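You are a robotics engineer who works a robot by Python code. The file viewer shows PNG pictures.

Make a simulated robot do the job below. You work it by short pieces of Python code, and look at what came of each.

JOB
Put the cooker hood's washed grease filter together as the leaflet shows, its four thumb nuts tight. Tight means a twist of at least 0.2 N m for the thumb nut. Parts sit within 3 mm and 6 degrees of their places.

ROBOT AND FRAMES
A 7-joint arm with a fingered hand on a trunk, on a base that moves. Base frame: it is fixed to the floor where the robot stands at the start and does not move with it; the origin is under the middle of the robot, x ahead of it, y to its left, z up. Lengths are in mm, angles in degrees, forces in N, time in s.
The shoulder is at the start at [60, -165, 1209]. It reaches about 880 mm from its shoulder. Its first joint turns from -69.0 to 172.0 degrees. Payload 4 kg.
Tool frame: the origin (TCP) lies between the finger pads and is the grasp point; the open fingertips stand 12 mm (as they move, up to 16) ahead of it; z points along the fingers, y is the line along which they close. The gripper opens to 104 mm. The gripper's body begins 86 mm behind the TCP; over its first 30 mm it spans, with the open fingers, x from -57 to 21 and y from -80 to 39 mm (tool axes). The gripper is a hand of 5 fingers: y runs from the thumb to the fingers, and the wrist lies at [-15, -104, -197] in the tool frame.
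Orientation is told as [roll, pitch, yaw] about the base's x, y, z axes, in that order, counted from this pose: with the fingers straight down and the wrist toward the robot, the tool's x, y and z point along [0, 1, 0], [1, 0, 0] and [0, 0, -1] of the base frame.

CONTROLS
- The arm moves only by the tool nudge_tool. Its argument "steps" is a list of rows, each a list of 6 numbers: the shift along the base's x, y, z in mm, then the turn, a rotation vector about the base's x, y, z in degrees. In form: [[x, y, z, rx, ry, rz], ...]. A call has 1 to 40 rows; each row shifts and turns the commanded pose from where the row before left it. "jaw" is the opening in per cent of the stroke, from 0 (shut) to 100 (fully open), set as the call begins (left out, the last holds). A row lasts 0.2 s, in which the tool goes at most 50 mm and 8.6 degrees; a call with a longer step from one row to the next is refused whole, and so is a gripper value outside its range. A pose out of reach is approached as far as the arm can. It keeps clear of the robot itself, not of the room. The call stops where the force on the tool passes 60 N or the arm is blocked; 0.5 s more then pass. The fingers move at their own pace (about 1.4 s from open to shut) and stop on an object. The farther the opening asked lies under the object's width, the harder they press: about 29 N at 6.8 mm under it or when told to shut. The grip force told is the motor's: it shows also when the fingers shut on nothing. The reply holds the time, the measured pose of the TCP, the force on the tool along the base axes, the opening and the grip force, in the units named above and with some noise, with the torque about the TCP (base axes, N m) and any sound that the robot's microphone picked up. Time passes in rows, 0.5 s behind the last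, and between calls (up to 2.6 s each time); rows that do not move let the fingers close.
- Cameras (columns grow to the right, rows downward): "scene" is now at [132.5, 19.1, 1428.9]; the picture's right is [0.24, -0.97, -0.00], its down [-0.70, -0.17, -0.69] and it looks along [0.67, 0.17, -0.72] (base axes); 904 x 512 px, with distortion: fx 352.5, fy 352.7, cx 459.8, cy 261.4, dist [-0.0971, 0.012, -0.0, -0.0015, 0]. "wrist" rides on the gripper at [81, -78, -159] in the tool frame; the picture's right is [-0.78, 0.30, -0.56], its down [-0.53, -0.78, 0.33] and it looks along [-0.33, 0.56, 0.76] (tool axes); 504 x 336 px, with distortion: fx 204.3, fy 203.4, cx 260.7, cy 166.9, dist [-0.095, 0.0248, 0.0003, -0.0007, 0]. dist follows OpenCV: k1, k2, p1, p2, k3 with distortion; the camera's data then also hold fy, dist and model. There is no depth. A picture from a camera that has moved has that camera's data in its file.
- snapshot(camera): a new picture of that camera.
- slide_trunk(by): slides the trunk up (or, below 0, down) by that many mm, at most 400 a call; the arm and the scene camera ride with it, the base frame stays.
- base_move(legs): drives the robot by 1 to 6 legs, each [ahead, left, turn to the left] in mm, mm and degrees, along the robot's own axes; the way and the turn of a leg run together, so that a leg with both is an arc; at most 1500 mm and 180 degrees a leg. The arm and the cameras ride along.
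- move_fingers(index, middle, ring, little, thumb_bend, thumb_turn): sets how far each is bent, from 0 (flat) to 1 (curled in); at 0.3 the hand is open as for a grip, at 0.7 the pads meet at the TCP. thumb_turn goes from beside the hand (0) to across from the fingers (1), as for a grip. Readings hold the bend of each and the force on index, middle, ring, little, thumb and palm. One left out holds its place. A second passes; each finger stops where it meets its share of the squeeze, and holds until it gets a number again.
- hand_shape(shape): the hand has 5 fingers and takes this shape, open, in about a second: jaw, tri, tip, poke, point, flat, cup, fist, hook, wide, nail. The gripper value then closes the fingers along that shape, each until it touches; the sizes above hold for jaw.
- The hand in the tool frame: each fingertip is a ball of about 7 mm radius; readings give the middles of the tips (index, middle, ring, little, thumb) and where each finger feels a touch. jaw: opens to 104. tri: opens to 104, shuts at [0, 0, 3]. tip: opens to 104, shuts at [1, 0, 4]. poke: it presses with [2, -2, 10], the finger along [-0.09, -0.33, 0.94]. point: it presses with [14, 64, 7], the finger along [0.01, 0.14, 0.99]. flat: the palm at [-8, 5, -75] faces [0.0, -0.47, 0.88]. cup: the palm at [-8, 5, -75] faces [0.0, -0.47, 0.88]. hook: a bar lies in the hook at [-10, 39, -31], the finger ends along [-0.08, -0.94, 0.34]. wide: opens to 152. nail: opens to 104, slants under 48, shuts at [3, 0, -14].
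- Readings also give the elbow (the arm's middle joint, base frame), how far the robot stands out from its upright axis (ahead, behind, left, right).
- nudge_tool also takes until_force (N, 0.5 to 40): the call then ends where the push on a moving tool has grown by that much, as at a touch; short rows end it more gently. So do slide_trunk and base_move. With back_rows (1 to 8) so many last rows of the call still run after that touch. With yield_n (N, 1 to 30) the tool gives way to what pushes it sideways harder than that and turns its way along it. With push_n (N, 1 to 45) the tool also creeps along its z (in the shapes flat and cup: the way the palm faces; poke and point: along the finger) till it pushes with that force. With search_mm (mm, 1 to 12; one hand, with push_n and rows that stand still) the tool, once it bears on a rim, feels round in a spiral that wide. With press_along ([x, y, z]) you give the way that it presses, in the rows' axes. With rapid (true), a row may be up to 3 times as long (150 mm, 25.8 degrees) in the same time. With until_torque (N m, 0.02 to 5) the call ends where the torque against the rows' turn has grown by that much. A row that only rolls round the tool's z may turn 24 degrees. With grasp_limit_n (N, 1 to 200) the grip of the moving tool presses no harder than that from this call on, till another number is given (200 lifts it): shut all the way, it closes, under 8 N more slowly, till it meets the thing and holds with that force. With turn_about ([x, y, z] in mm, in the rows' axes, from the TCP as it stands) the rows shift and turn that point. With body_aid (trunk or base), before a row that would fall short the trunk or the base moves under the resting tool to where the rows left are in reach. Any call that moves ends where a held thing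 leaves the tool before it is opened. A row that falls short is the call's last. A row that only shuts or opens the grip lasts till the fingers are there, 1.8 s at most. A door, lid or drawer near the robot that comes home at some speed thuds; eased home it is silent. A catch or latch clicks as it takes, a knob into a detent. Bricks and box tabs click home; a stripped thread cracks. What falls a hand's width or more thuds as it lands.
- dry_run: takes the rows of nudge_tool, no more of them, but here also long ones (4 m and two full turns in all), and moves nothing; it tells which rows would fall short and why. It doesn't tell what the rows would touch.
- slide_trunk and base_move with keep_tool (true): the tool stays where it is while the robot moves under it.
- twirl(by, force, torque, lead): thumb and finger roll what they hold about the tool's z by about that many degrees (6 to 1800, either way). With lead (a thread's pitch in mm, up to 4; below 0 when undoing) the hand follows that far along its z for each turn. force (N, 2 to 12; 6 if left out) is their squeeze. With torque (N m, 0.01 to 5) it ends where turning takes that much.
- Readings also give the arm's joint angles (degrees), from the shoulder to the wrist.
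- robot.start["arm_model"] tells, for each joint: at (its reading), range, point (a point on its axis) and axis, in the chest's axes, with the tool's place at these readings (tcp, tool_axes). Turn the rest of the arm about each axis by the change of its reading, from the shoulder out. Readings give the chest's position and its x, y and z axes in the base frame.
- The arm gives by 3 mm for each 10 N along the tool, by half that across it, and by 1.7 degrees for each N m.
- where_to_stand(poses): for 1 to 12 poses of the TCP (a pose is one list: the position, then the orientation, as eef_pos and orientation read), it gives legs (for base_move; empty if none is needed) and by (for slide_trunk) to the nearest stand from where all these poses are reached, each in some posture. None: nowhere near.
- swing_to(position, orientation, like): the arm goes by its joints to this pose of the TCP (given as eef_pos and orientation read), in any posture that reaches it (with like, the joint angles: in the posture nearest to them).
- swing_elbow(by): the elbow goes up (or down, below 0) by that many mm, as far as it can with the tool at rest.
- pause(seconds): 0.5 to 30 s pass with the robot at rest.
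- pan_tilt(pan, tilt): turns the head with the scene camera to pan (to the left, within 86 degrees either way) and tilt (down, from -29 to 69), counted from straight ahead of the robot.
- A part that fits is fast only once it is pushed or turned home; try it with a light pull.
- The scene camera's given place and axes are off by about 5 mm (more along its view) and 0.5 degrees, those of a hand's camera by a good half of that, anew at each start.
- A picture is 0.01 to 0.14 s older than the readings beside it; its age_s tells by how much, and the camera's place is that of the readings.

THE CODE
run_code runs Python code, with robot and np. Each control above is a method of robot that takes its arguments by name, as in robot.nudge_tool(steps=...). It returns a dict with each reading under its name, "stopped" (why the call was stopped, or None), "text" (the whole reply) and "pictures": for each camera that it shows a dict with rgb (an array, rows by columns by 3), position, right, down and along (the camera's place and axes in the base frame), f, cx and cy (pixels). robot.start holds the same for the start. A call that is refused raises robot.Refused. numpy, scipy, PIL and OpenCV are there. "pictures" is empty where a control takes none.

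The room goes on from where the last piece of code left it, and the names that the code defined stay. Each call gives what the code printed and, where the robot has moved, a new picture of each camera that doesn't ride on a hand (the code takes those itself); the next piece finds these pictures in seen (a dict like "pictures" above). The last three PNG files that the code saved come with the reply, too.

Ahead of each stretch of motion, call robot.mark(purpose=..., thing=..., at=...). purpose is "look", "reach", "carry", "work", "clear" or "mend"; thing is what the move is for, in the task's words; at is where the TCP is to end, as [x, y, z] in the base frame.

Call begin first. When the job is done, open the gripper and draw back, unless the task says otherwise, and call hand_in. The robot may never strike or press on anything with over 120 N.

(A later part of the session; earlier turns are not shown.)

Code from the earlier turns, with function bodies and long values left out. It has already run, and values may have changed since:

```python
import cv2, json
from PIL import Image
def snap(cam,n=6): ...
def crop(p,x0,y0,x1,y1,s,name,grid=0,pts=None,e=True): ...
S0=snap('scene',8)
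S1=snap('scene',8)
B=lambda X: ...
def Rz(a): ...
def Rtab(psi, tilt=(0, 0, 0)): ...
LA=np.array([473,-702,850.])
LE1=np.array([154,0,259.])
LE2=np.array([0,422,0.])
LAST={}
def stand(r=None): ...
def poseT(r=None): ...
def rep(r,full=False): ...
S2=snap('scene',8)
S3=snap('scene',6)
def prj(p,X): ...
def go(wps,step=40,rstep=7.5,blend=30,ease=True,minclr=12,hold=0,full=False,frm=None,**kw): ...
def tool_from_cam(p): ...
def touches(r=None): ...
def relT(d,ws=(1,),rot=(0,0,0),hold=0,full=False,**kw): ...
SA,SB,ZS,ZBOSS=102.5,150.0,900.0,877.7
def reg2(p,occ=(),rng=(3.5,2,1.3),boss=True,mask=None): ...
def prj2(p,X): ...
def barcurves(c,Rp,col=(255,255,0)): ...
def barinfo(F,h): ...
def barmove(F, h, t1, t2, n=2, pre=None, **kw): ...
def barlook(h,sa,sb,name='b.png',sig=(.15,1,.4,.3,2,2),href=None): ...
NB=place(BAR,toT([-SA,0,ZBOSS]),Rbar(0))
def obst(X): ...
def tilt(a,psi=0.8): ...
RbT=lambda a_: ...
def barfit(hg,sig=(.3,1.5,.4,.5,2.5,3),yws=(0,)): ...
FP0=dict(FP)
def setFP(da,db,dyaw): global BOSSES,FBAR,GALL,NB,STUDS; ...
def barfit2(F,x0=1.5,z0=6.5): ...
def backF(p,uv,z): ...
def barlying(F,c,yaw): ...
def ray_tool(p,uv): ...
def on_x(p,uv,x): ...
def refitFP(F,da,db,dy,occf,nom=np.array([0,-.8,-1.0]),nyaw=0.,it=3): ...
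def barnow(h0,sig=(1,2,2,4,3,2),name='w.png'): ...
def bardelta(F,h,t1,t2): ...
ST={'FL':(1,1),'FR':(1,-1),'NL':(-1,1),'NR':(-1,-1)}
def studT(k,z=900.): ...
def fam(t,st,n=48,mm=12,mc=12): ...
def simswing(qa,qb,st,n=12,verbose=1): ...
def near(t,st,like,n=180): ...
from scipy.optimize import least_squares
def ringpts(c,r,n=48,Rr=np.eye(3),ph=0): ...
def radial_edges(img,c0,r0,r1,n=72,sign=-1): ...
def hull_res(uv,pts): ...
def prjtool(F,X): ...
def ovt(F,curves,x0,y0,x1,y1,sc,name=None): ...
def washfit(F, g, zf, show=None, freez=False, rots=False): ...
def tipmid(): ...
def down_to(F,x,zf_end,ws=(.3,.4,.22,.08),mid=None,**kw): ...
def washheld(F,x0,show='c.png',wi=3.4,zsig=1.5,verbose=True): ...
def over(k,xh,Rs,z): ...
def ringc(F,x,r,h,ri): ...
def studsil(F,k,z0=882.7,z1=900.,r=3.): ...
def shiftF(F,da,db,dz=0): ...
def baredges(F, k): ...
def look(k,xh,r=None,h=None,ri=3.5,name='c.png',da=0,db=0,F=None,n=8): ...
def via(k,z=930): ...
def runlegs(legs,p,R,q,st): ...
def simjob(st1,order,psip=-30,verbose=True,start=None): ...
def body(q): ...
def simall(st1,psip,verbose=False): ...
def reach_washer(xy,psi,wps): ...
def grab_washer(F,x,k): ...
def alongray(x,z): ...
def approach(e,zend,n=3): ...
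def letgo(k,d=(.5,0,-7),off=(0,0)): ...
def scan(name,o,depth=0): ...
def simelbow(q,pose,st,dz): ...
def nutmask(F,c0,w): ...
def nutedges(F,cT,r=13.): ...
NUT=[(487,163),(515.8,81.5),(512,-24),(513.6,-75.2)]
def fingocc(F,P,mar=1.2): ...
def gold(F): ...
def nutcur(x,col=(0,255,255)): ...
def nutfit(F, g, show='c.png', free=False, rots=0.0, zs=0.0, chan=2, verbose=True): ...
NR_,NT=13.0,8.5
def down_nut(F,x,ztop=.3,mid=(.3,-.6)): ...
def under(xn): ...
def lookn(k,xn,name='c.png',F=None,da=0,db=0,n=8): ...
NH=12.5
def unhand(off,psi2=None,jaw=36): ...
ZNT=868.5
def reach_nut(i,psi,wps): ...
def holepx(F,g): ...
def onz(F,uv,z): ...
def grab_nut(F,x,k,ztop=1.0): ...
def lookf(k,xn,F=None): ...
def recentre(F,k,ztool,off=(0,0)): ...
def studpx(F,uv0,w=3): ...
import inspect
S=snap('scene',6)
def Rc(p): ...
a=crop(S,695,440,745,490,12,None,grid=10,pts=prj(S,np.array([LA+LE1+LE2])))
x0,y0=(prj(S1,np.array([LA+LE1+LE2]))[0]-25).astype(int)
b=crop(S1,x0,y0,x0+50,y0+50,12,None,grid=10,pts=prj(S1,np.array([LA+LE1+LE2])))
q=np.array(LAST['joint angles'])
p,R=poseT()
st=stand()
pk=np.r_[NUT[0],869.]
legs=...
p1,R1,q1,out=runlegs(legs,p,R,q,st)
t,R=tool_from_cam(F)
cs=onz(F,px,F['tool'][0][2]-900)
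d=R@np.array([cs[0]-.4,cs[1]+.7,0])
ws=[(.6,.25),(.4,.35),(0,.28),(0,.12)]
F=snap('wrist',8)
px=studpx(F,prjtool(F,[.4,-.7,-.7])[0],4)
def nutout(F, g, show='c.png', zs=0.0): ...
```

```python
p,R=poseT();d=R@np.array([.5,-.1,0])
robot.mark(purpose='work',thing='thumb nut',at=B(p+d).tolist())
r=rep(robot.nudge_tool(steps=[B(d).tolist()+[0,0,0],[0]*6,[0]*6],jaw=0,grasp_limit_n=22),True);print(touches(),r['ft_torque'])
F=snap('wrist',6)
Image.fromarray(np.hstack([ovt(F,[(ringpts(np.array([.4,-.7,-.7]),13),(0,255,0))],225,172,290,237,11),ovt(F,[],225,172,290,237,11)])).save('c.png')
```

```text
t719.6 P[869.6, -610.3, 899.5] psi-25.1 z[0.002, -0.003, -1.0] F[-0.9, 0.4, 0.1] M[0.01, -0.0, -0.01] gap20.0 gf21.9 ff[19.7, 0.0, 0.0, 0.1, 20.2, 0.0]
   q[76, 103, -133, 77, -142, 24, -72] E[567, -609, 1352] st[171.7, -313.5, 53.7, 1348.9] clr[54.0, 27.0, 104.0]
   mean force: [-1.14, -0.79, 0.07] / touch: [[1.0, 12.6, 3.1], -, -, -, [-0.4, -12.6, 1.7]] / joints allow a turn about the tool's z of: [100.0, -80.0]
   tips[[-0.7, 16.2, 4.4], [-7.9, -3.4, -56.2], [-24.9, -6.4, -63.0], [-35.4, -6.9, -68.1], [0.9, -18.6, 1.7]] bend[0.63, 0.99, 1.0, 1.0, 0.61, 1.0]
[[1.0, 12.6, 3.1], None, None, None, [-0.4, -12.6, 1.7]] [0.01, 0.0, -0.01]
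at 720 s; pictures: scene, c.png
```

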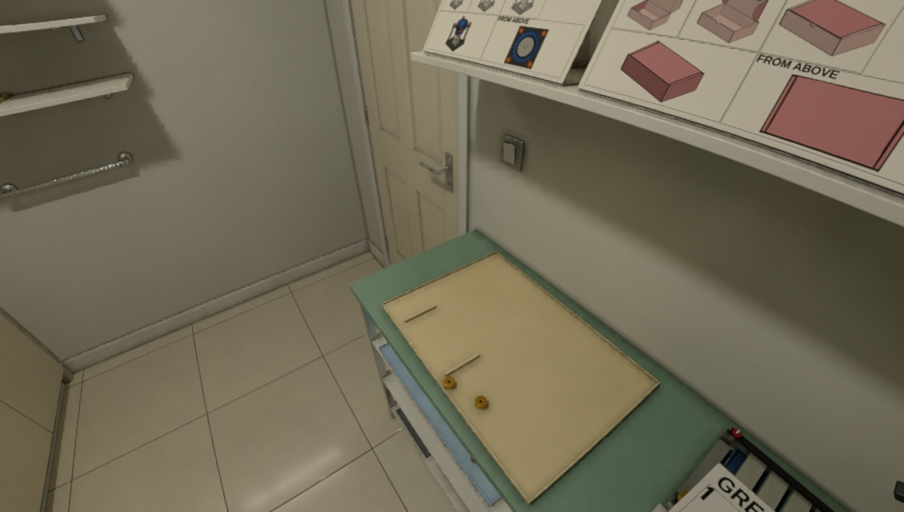

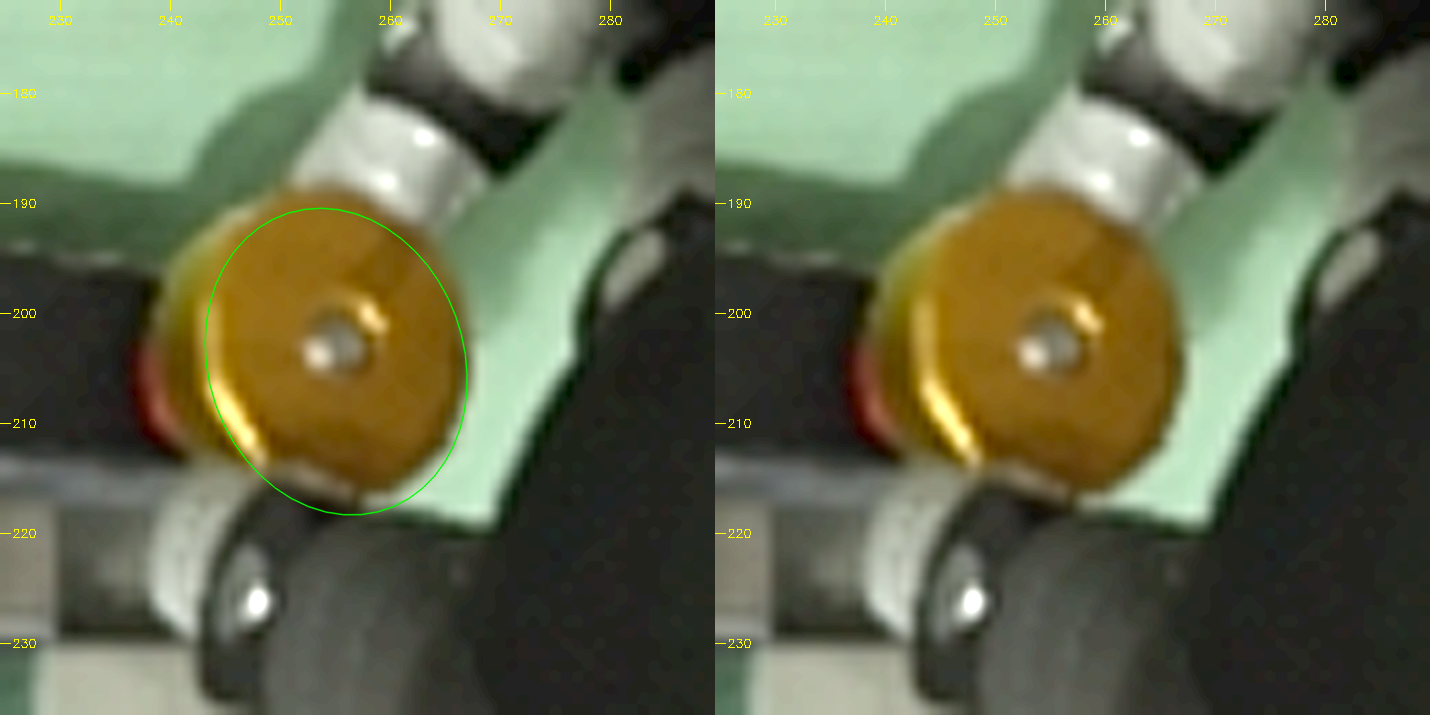

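```python
def twist(n,deg=2,**kw):
    r=rep(robot.nudge_tool(steps=[[0,0,0,0,0,-deg]]*n,**kw),True);return r
r=twist(10,until_torque=.15)
```

```text
t722.4 P[869.2, -609.8, 900.1] psi-40.6 z[0.002, -0.004, -1.0] F[2.1, -1.3, 0.1] M[-0.04, -0.06, 0.16] gap19.4 gf22.5 ff[21.6, 0.0, 0.0, 0.0, 20.1, 0.0]
   q[75, 100, -131, 77, -134, 35, -66] E[577, -600, 1349] st[172.2, -313.4, 53.7, 1348.9] clr[65.0, 31.0, 95.0]
   STOP stopped in row 9: the torque grew by the amount asked; the commanded pose is now the measured one
   touch: [[0.5, 12.1, 4.4], -, -, -, [-1.7, -13.2, 2.4]] / joints allow a turn about the tool's z of: [90.0, -100.0] / stopped in row 9: the torque grew by the amount asked; the commanded pose is now the measured one
   tips[[1.3, 15.4, 4.0], [-8.4, -2.3, -57.8], [-26.0, -3.7, -65.8], [-37.7, -6.6, -69.9], [-2.1, -18.6, 2.3]] bend[0.64, 1.0, 1.0, 1.0, 0.62, 1.0]
at 722 s; pictures: scene
```

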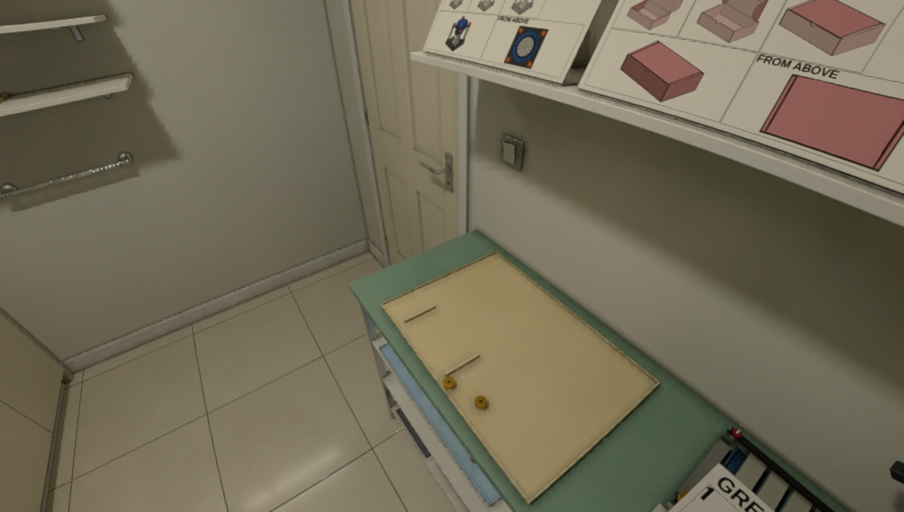

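```python
F0=snap('wrist',6)
r=twist(9,deg=1.7,until_torque=.10)
F1=snap('wrist',6)
Image.fromarray(np.hstack([ovt(V,[],225,172,290,237,11) for V in (F0,F1)])).save('c.png')
```

```text
t724.2 P[869.4, -609.7, 900.4] psi-45.9 z[0.001, 0.001, -1.0] F[-1.8, -0.6, -0.4] M[-0.01, -0.01, 0.23] gap19.7 gf22.4 ff[21.5, 0.0, 0.0, 0.0, 22.9, 0.0]
   q[74, 98, -130, 76, -130, 38, -63] E[587, -591, 1351] st[171.5, -314.0, 53.7, 1352.8] clr[71.0, 33.0, 87.0]
   STOP stopped in row 5: the torque grew by the amount asked; the commanded pose is now the measured one
   touch: [[0.6, 12.5, 3.7], -, -, -, [0.1, -13.6, 1.7]] / joints allow a turn about the tool's z of: [80.0, -110.0] / stopped in row 5: the torque grew by the amount asked; the commanded pose is now the measured one
   tips[[1.3, 15.4, 4.0], [-8.4, -2.3, -57.8], [-26.0, -3.7, -65.8], [-37.7, -6.6, -69.9], [-1.6, -17.8, 2.2]] bend[0.64, 1.0, 1.0, 1.0, 0.62, 1.0]
at 724 s; pictures: scene, c.png
```

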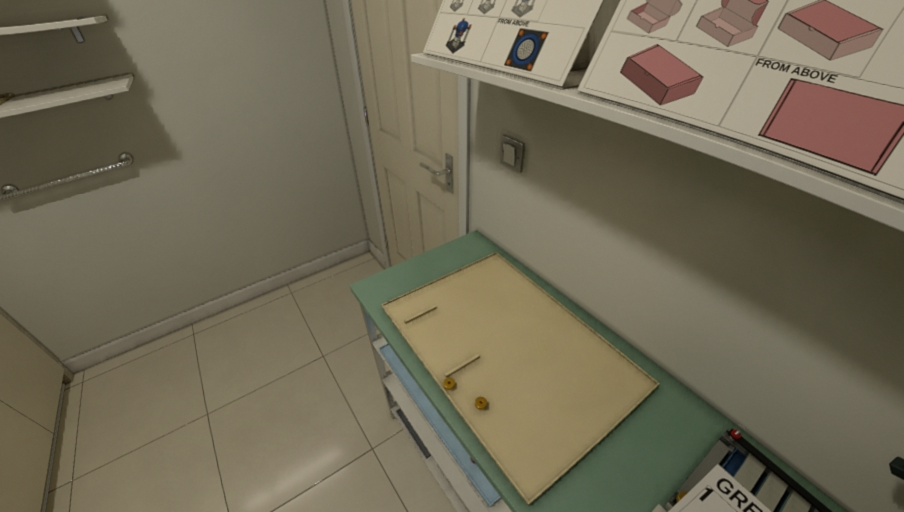

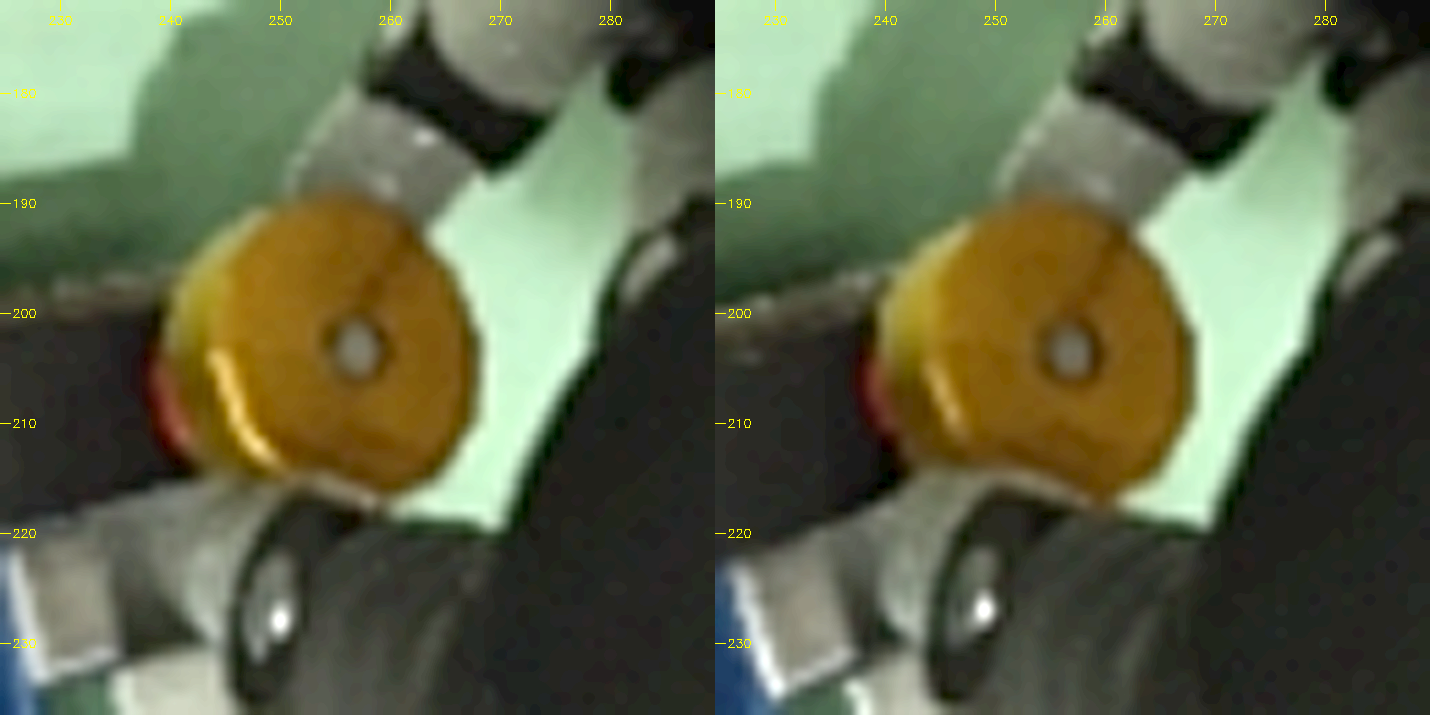

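```python
r=twist(5,deg=1.5,until_torque=.055)
F2=snap('wrist',6)
Image.fromarray(np.hstack([ovt(V,[],225,172,290,237,11) for V in (F1,F2)])).save('c.png')
```

```text
t725.5 P[868.7, -610.2, 900.5] psi-49.5 z[0.001, 0.001, -1.0] F[0.7, -1.1, 0.0] M[0.02, -0.01, 0.35] gap19.6 gf21.9 ff[23.1, 0.0, 0.0, 0.1, 22.3, 0.0]
   q[72, 97, -129, 75, -128, 39, -61] E[593, -584, 1350] st[172.3, -312.1, 53.7, 1356.6] clr[75.0, 33.0, 81.0]
   STOP stopped in row 4: the torque grew by the amount asked; the commanded pose is now the measured one
   touch: [[1.1, 11.5, 3.9], -, -, -, [3.4, -14.3, 3.6]] / joints allow a turn about the tool's z of: [80.0, -110.0] / stopped in row 4: the torque grew by the amount asked; the commanded pose is now the measured one
   tips[[2.1, 15.7, 4.0], [-8.4, -2.3, -57.8], [-26.0, -3.7, -65.8], [-37.7, -6.6, -69.9], [1.9, -18.1, 3.4]] bend[0.63, 1.0, 1.0, 1.0, 0.61, 1.0]
at 726 s; pictures: scene, c.png
```

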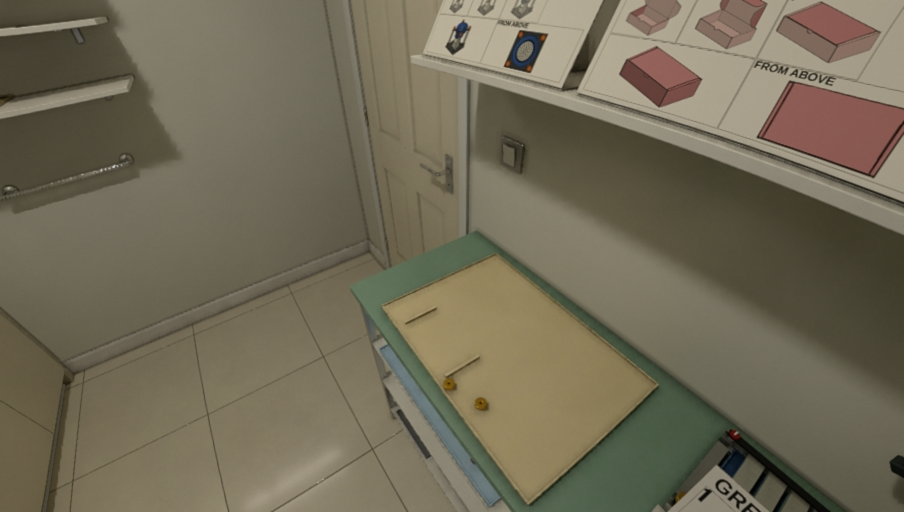

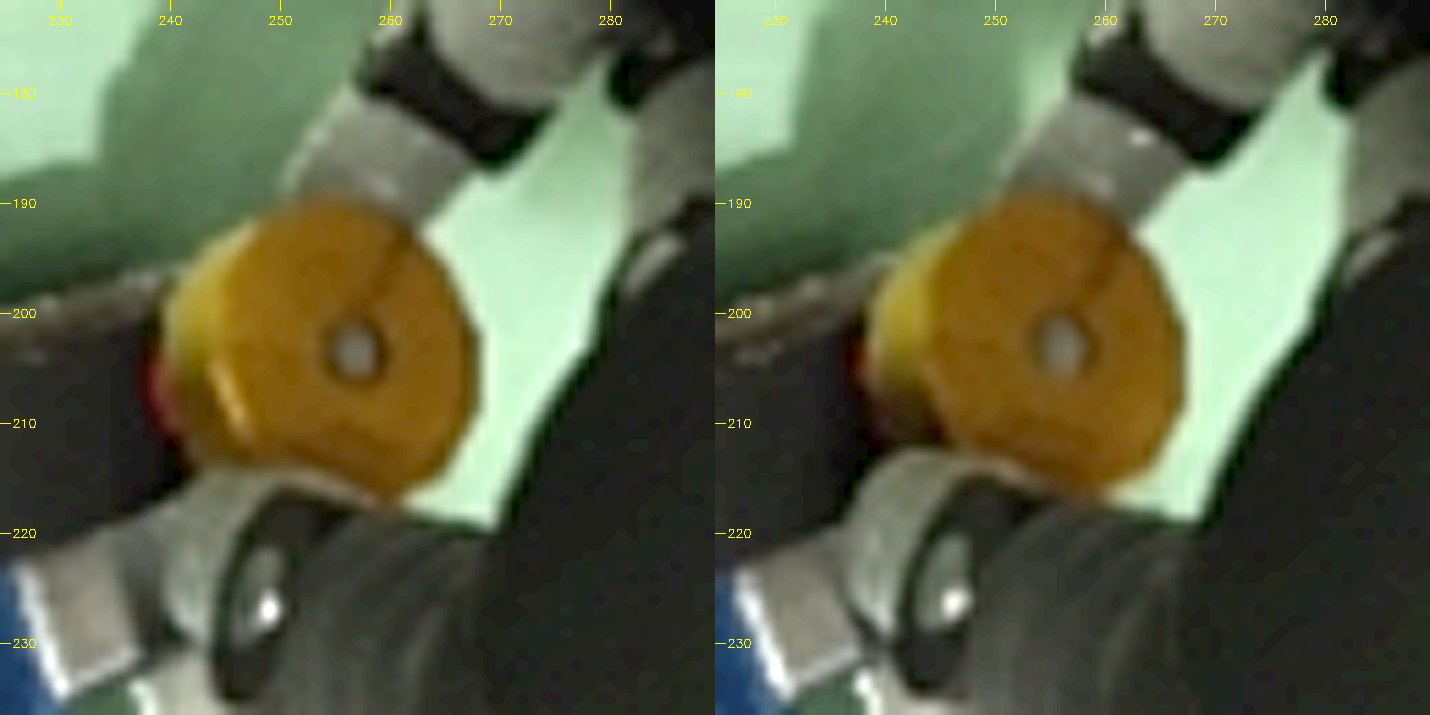

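```python
p,R=poseT();d=np.array([15.,3.5,0])
robot.mark(purpose='mend',thing='filter frame',at=B(p+d).tolist())
r=rep(robot.nudge_tool(steps=[[0,0,0,0,0,3],[0,0,0,0,0,2.5]]),True)
```

```text
t726.2 P[868.9, -610.3, 900.5] psi-44.3 z[-0.001, 0.001, -1.0] F[0.5, -1.3, -0.5] M[-0.01, -0.01, 0.27] gap19.4 gf21.9 ff[21.3, 0.0, 0.0, 0.0, 20.3, 0.0]
   q[71, 98, -129, 76, -131, 36, -62] E[590, -587, 1356] st[172.4, -312.0, 53.7, 1356.6] clr[71.0, 33.0, 83.0]
   touch: [[0.2, 11.8, 3.1], -, -, -, [3.8, -13.7, 3.1]] / joints allow a turn about the tool's z of: [80.0, -50.0]
   tips[[-0.2, 16.0, 3.2], [-8.4, -2.3, -57.8], [-26.0, -3.7, -65.8], [-37.7, -6.6, -69.9], [4.1, -17.5, 2.5]] bend[0.63, 1.0, 1.0, 1.0, 0.61, 0.99]
at 726 s; pictures: scene
```

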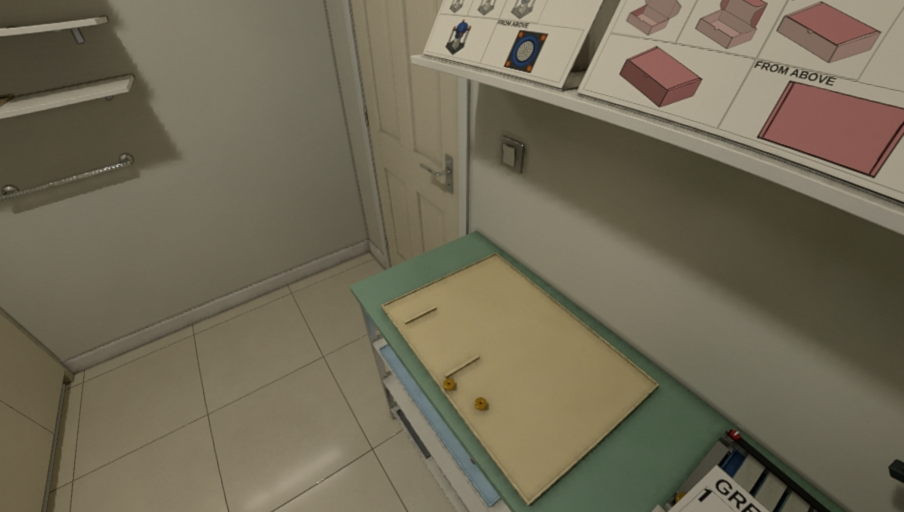

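```python
r=relT(d,ws=(.08,.17,.25,.25,.17,.08),rot=(0,0,10),full=True,grasp_limit_n=15,until_force=14)
F=snap('wrist',6);S=snap('scene',4)
Image.fromarray(F['rgb']).resize((1512,1008),Image.BICUBIC).save('w.png')
```

```text
t727.8 P[880.5, -607.1, 900.3] psi-34.5 z[-0.007, 0.003, -1.0] F[-9.0, -1.4, 1.5] M[-0.02, 0.05, 0.03] gap19.6 gf15.1 ff[9.3, 0.0, 0.0, 0.0, 15.8, 0.0]
   q[68, 97, -129, 73, -133, 27, -67] E[591, -582, 1357] st[168.5, -312.8, 53.7, 1358.8] clr[72.0, 19.0, 82.0]
   touch: [[0.9, 8.8, 3.2], -, -, -, [5.2, -15.1, 3.3]] / joints allow a turn about the tool's z of: [80.0, -30.0]
   tips[[1.3, 13.7, 3.5], [-8.4, -2.3, -57.8], [-26.0, -3.7, -65.8], [-37.7, -6.6, -69.9], [4.5, -21.3, 3.4]] bend[0.65, 1.0, 1.0, 1.0, 0.61, 0.99]
at 728 s; pictures: scene, w.png
```

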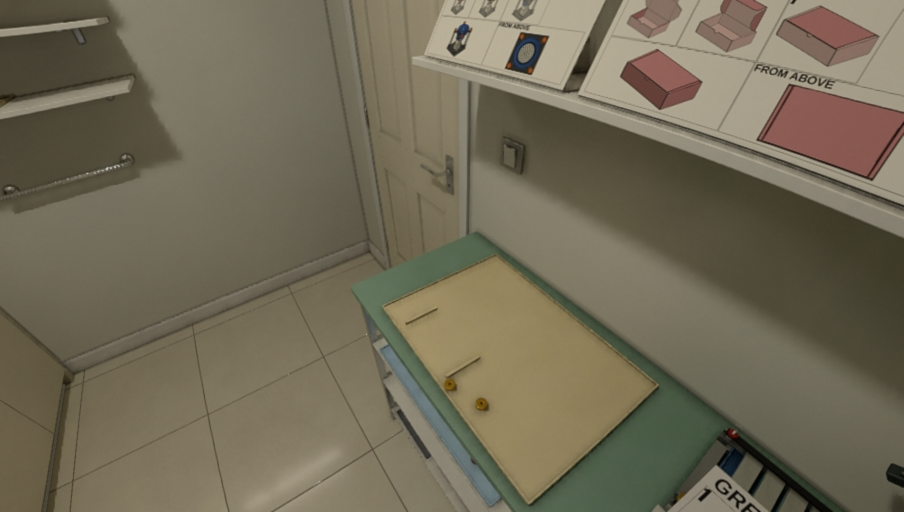

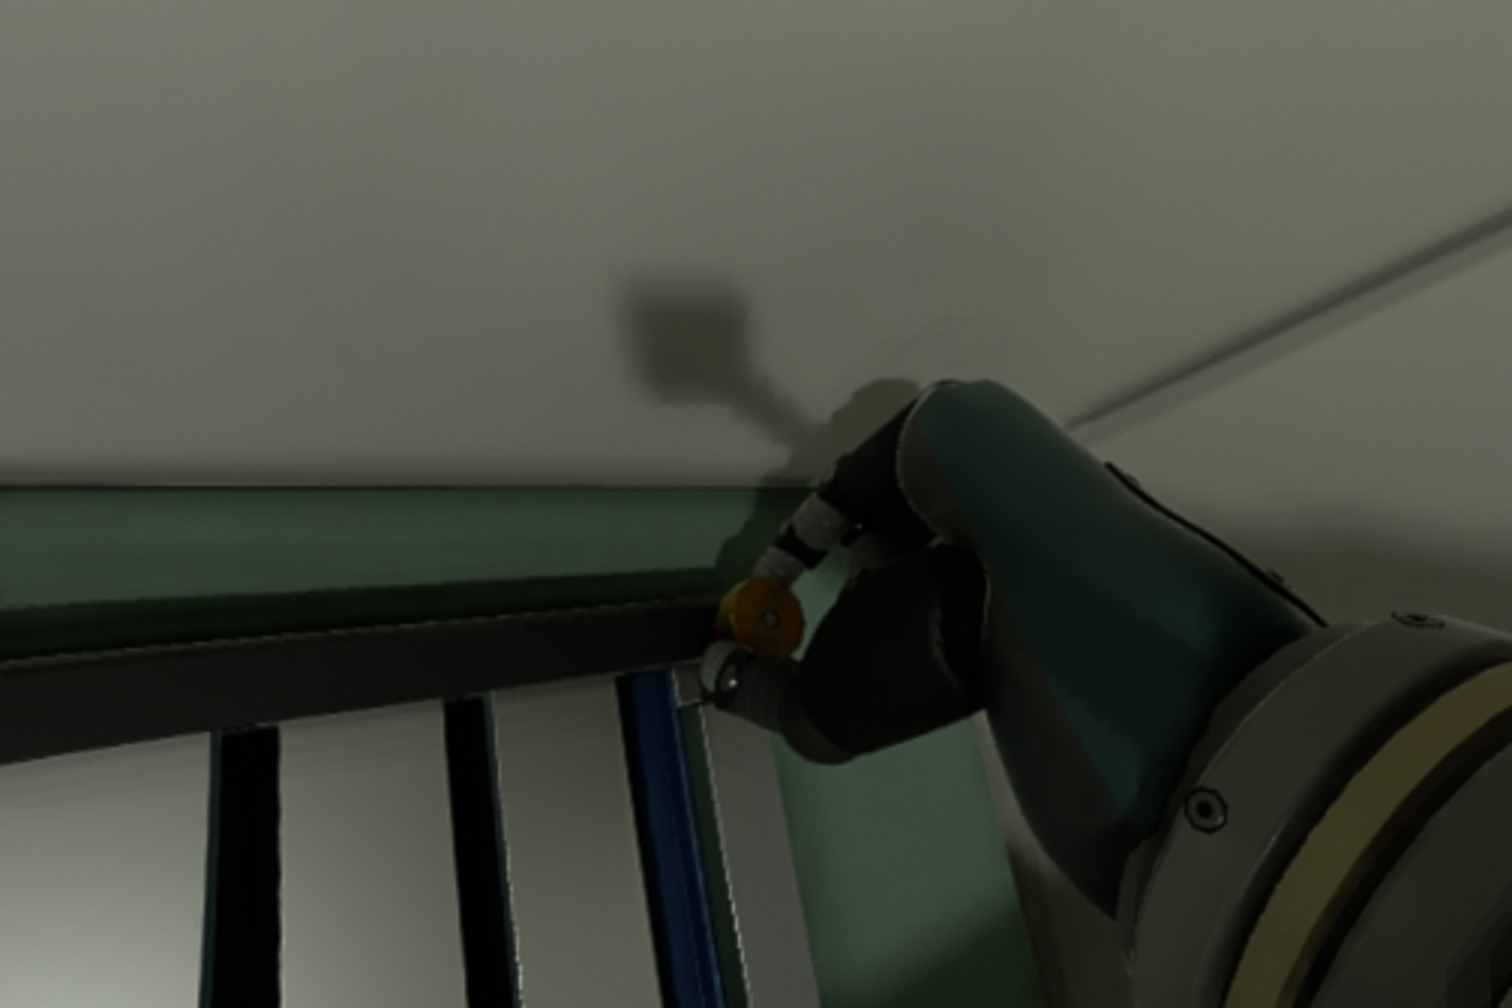

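```python
def framefrom(FRg,FLg):
    FLg=np.array(FLg,float);FRg=np.array(FRg,float);yaw=-np.degrees(np.arctan2((FLg-FRg)[0],(FLg-FRg)[1]));cc=(FLg+FRg)/2-Rz(yaw)[:2,:2]@[SA,0]
    d=Rz(-FP0['yaw'])[:2,:2]@(cc-[FP0['uc'],FP0['vc']]);return d[0],d[1],yaw-FP0['yaw']
def pxT(F,px,z,nom=np.array([0,-.8,-1.0])):
    t,R=tool_from_cam(F);ot,d_=ray_tool(F,px);dd=R@d_[0];oo=t+R@ot+nom;return oo+dd*(z-oo[2])/dd[2]
px=studpx(F,(256,206));Pn=pxT(F,px,900);print(px,Pn)
res=refitFP(F,*framefrom(Pn[:2],[880,Pn[1]+300]),lambda:NB+FBAR,it=4)
print({k:studT(k).round(1).tolist() for k in ST})
S['off']=np.zeros(3);print(prj(S,np.array([studT('FL',z) for z in (887.6,900)])));crop(S,700,415,770,465,14,'c.png',grid=10);
```

```text
[256.25 205.75] [ 879.40735757 -607.95077385  900.        ]
reg2 [-0.01 -1.44  1.22  0.01 -0.    0.01] 43 0.34 tool in frame [ 104.51 -151.24  900.96]
   -> [-22.59   1.97  -0.95]
reg2 [-0.01 -1.18  0.04  0.   -0.   -0.06] 34 0.16 tool in frame [ 104.41 -151.67  899.79]
   -> [-22.65   2.29  -0.89]
reg2 [-0.   -1.36 -1.31  0.   -0.   -0.01] 54 0.3 tool in frame [ 104.39 -152.24  898.43]
   -> [-22.66   2.83  -0.88]
reg2 [ 0.   -0.8  -1.31  0.   -0.   -0.01] 54 0.29 tool in frame [ 104.37 -152.25  898.43]
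   -> [-22.67   2.82  -0.87]
{'FL': [879.7, -306.3, 900.0], 'FR': [879.5, -606.3, 900.0], 'NL': [674.7, -306.2, 900.0], 'NR': [674.5, -606.2, 900.0]}
[[731.95613963 433.61214238]
 [735.01010962 430.92137372]]
at 728 s; pictures: c.png
```

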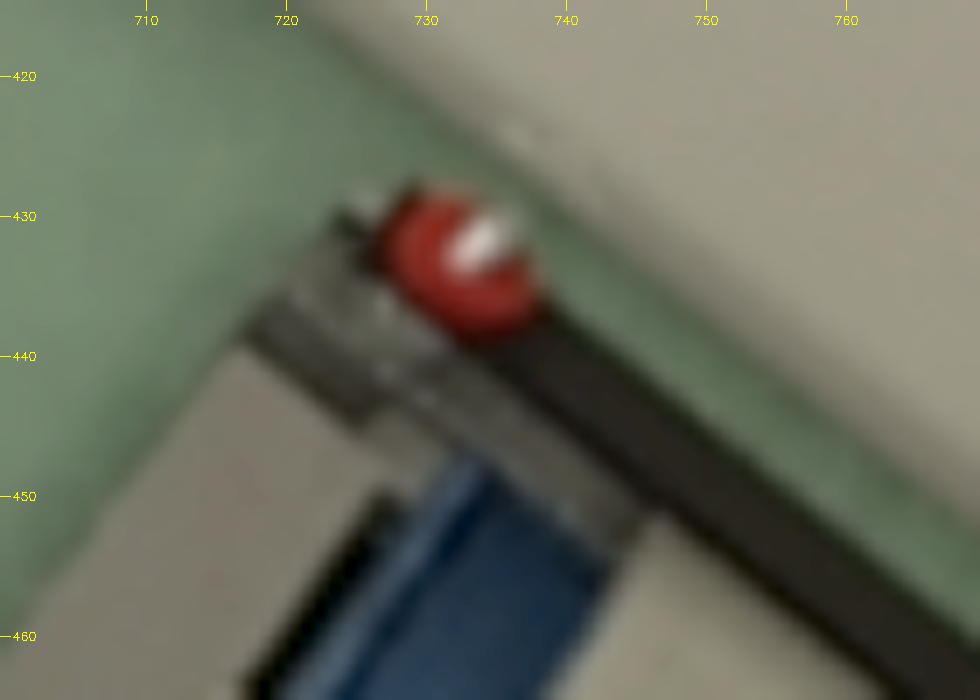

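```python
p,R=poseT();d=np.array([8.,2.5,0])
robot.mark(purpose='mend',thing='filter frame',at=B(p+d).tolist())
r=relT(d,ws=(.2,.3,.3,.2),rot=(0,0,2),full=True,until_force=8)
F=snap('wrist',6);px=studpx(F,(256,206));Pn=pxT(F,px,900);print(px,Pn)
```

```text
t729.1 P[888.9, -603.9, 900.4] psi-32.6 z[-0.002, -0.003, -1.0] F[-9.5, 0.4, -0.3] M[0.0, 0.03, 0.0] gap19.7 gf14.9 ff[8.6, 0.0, 0.1, 0.0, 15.9, 0.0]
   q[68, 96, -129, 71, -133, 26, -69] E[596, -579, 1355] st[169.8, -313.4, 53.7, 1358.5] clr[77.0, 10.0, 79.0]
   touch: [[1.1, 9.2, 3.6], -, -, -, [3.0, -15.3, 3.0]] / joints allow a turn about the tool's z of: [80.0, -30.0]
   tips[[1.3, 13.7, 3.5], [-8.4, -2.3, -57.8], [-26.0, -3.7, -65.8], [-37.7, -6.6, -69.9], [3.9, -21.1, 2.9]] bend[0.65, 1.0, 1.0, 1.0, 0.61, 0.99]
[256.95 206.55] [ 887.38602763 -605.49457705  900.        ]
at 729 s; pictures: scene
```

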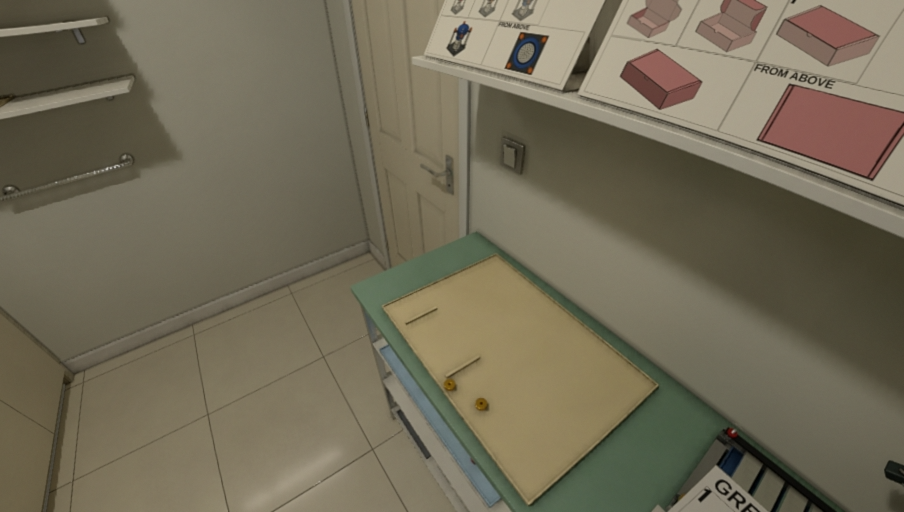

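```python
p,R=poseT()
robot.mark(purpose='clear',thing='thumb nut',at=B(p+[-14,8,42]).tolist())
r=rep(robot.nudge_tool(steps=[B([-3,0,0]).tolist()+[0,0,0],B([-1.5,-.5,0]).tolist()+[0,0,0],[0,0,.6,0,0,0]],jaw=38))
p,R=poseT()
go([(p+[-1,0,20],R),(p+[-12,12,42],Rtab(-28))],step=18,blend=6,minclr=5)
F=snap('wrist',8);S=snap('scene',4)
gpx=prj(F,np.r_[Pn[:2],900][None])[0];px=studpx(F,gpx,4);Pn=pxT(F,px,900);print(gpx,px,Pn)
res=refitFP(F,*framefrom(Pn[:2],[879,Pn[1]+300]),lambda:NB+FBAR,it=4)
print({k:studT(k).round(1).tolist() for k in ST})
S['off']=np.zeros(3);print(prj(S,np.array([studT('FL',z) for z in (887.6,900)])));crop(S,700,415,770,465,14,'c.png',grid=10)
Image.fromarray(F['rgb']).resize((1512,1008),Image.BICUBIC).save('w.png')
```

```text
t730.1 P[887.0, -603.0, 901.2] psi-32.5 z[0.003, -0.002, -1.0] F[0.2, -0.5, -0.6] M[0.04, -0.0, 0.0] gap36.3 gf0.0 ff[0.1, 0.0, 0.0, 0.0, 0.0, 0.1]
   q[68, 96, -129, 72, -134, 26, -68] E[596, -582, 1354] st[172.5, -313.1, 53.7, 1359.2] clr[77.0, 9.0, 78.0]
   joints allow a turn about the tool's z of: [80.0, -30.0]
t732.0 P[875.4, -590.8, 942.4] psi-28.4 z[-0.005, 0.001, -1.0] F[-0.7, -0.4, -0.4] M[0.02, -0.01, -0.02] gap41.3 gf0.0 ff[0.0, 0.0, 0.0, 0.0, 0.0, 0.0]
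   q[69, 106, -118, 83, -133, 32, -82] E[557, -618, 1374] st[171.0, -313.5, 53.7, 1352.0] clr[84.0, 21.0, 100.0]
   joints allow a turn about the tool's z of: [110.0, -100.0]
[244.7520344  201.83811271] [244.25 202.15] [ 886.82067286 -605.0065113   900.        ]
reg2 [ 0.05 -1.94 -0.89  0.    0.    0.05] 100 0.37 tool in frame [  92.92 -137.89  942.55]
   -> [-19.38   2.53   0.62]
reg2 [ 0.02 -0.89 -1.11  0.01 -0.    0.1 ] 104 0.39 tool in frame [  93.11 -137.91  942.34]
   -> [-19.32   2.72   0.51]
reg2 [-0.89 -0.81 -1.14  0.01 -0.    0.09] 131 0.29 tool in frame [  92.34 -137.83  942.3 ]
   -> [-18.33   2.79   0.42]
reg2 [ 0.02 -0.78 -1.13  0.01 -0.    0.01] 105 0.39 tool in frame [  92.37 -137.8   942.31]
   -> [-18.34   2.79   0.41]
{'FL': [880.7, -304.0, 900.0], 'FR': [887.2, -604.0, 900.0], 'NL': [675.8, -308.5, 900.0], 'NR': [682.2, -608.4, 900.0]}
[[733.03997303 431.09650189]
 [736.11934021 428.36153425]]
at 732 s; pictures: scene, c.png, w.png
```

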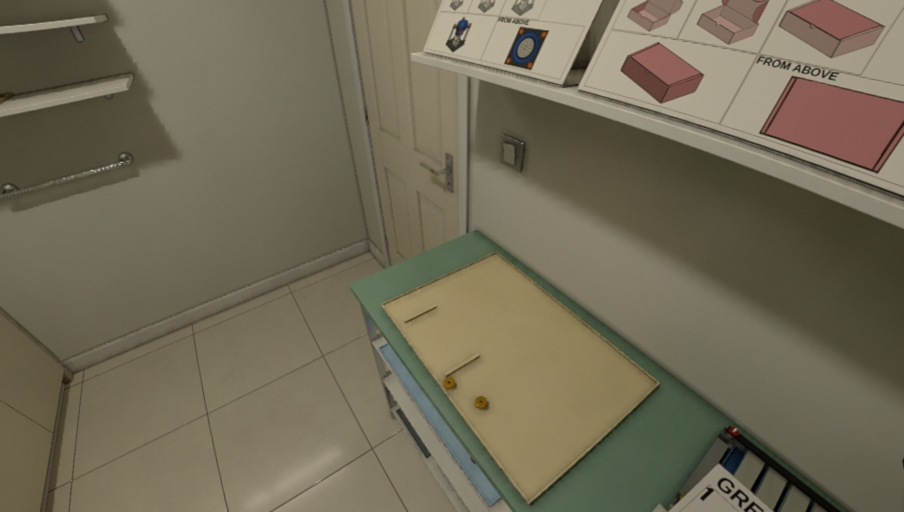

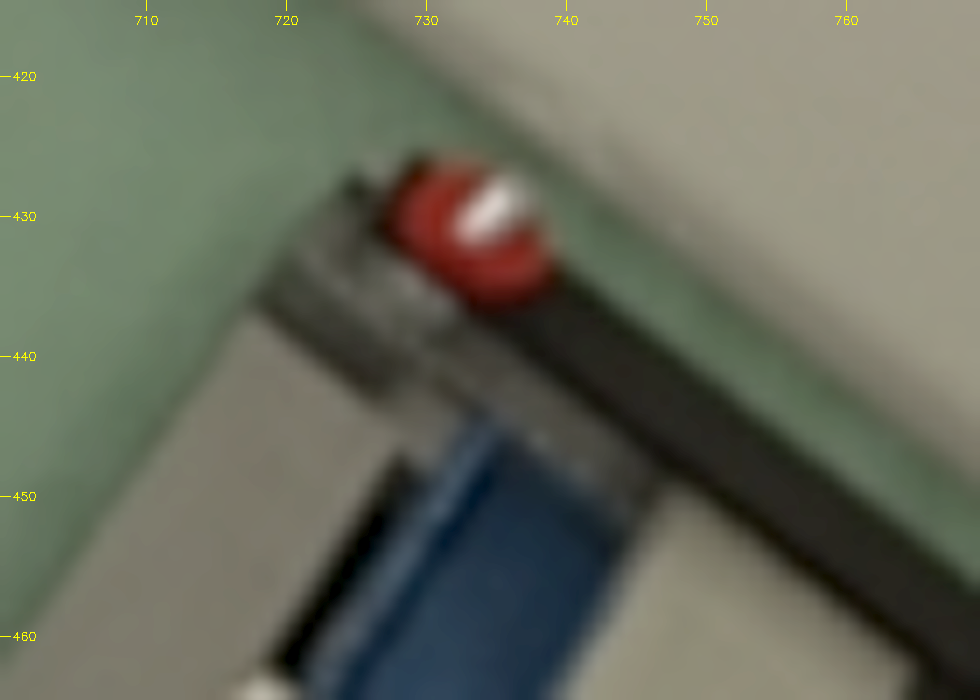

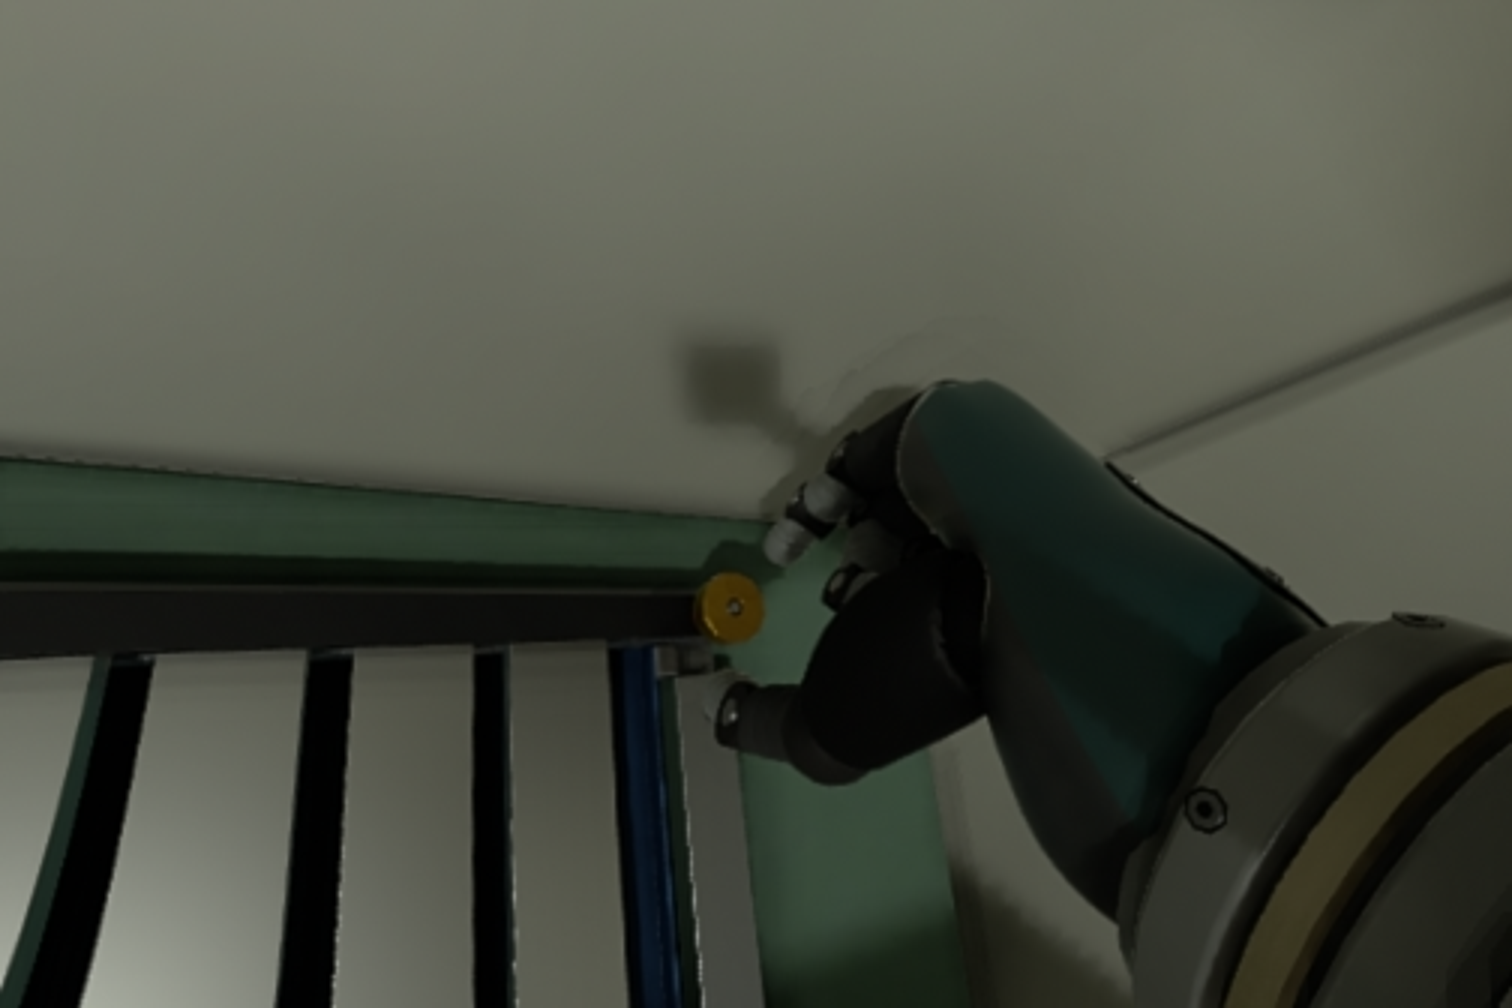

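```python
q=np.array(LAST['joint angles']);p,R=poseT();st=stand();print(NUT,ZNT)
W=lambda u,v,z,psi:(np.array([u,v,z],float),Rtab(psi))
for ps1,ps0 in ((-40,-45),(-55,-55)):
    pk=np.r_[NUT[1],869.];pk0=np.r_[NUT[0],869.]
    legs=[[W(850,-480,945,-26),W(825,-270,945,-26),W(760,-150,945,-30),W(*(pk+[12,-8,52]),ps1),W(*pk,ps1)],
     [W(*(pk+[0,0,60]),ps1),W(745,-150,945,-85),W(765,-300,945,-112),W(735,-540,940,-128),W(*studT('NR',935),-130)],[W(*studT('NR',900),-130)],[W(*studT('NR',900),-165)],
     [W(*studT('NR',935),-160),W(735,-540,940,-135),W(765,-300,945,-112),W(745,-150,945,-85),W(*(pk0+[12,-8,52]),ps0),W(*pk0,ps0)],
     [W(*(pk0+[0,0,60]),ps0),W(790,-170,945,-28),W(*studT('FL',935),-22)],[W(*studT('FL',900),-22)],[W(*studT('FL',900),-55)]]
    print(*runlegs(legs,p,R,q,st)[3],sep='\n');print()
```

```text
[(487, 163), (515.8, 81.5), (510.3, -24.8), (513.6, -75.2)] 868.5
([65, 7, -102, 63, -122, 100, -22], [52.0, 25.0, 62.0, 10.0], True, 7, 35)
([46, 105, -104, 93, -87, 70, -10], [27.0, 42.0, 69.0, 7.0], True, 6, 70)
([45, 100, -108, 89, -86, 65, -9], [18.0, 103.0, 75.0, 39.0], True, 5, 65)
([47, 97, -112, 75, -57, 69, -3], [9.0, 59.0, 74.0, 35.0], True, 6, 66)
([63, -19, -101, 17, -120, 94, -37], [16.0, 42.0, 69.0, 4.0], True, 15, 71)
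([74, 80, -111, 89, -137, 59, -68], [63.0, 12.0, 63.0, 8.0], True, 12, 59)
([71, 76, -113, 84, -138, 55, -64], [76.0, 12.0, 70.0, 26.0], True, 4, 55)
([70, 67, -109, 74, -121, 73, -48], [77.0, 7.0, 71.0, 27.0], True, 4, 57)

([64, 4, -99, 55, -116, 102, -14], [52.0, 25.0, 62.0, 8.0], True, 7, 35)
([47, 105, -104, 93, -87, 70, -10], [27.0, 42.0, 69.0, 6.0], True, 6, 70)
([46, 100, -108, 89, -86, 65, -9], [18.0, 103.0, 75.0, 39.0], True, 5, 65)
([47, 97, -112, 75, -57, 69, -3], [9.0, 59.0, 74.0, 35.0], True, 6, 66)
([62, -18, -90, 15, -127, 96, -31], [16.0, 42.0, 69.0, 5.0], False, 15, 71)
([64, 80, -99, 89, -138, 61, -70], [58.0, 12.0, 72.0, 5.0], False, 16, 61)
([61, 77, -101, 84, -139, 57, -67], [73.0, 12.0, 81.0, 25.0], True, 4, 57)
([62, 68, -97, 74, -125, 76, -50], [73.0, 7.0, 82.0, 26.0], True, 4, 59)
at 732 s; pictures: none, as the robot has not moved
```

```python
F,x=reach_nut(1,-40,[W(850,-480,945,-26),W(825,-270,945,-26),W(760,-150,945,-30)])
```

```text
t737.5 P[516.1, 80.1, 893.8] psi-39.5 z[0.008, 0.002, -1.0] F[-0.1, 0.8, 0.1] M[0.03, -0.01, 0.03] gap41.3 gf0.0 ff[0.1, 0.0, 0.0, 0.0, 0.0, 0.0]
   q[71, 10, -107, 72, -115, 101, -18] E[552, -126, 1226] st[170.4, -307.5, 53.7, 1342.4] clr[150.0, 323.0, 194.0]
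   joints allow a turn about the tool's z of: [210.0, -160.0]
nut top in tool [ 1.25 -1.12 24.7  -0.   -0.   18.5  12.13  8.5   2.3 ] res 0.37 112
table [517.2  81.4 868.5] [ 0.8  -0.75  3.5 ]
at 738 s; pictures: scene, c.png, w.png
```

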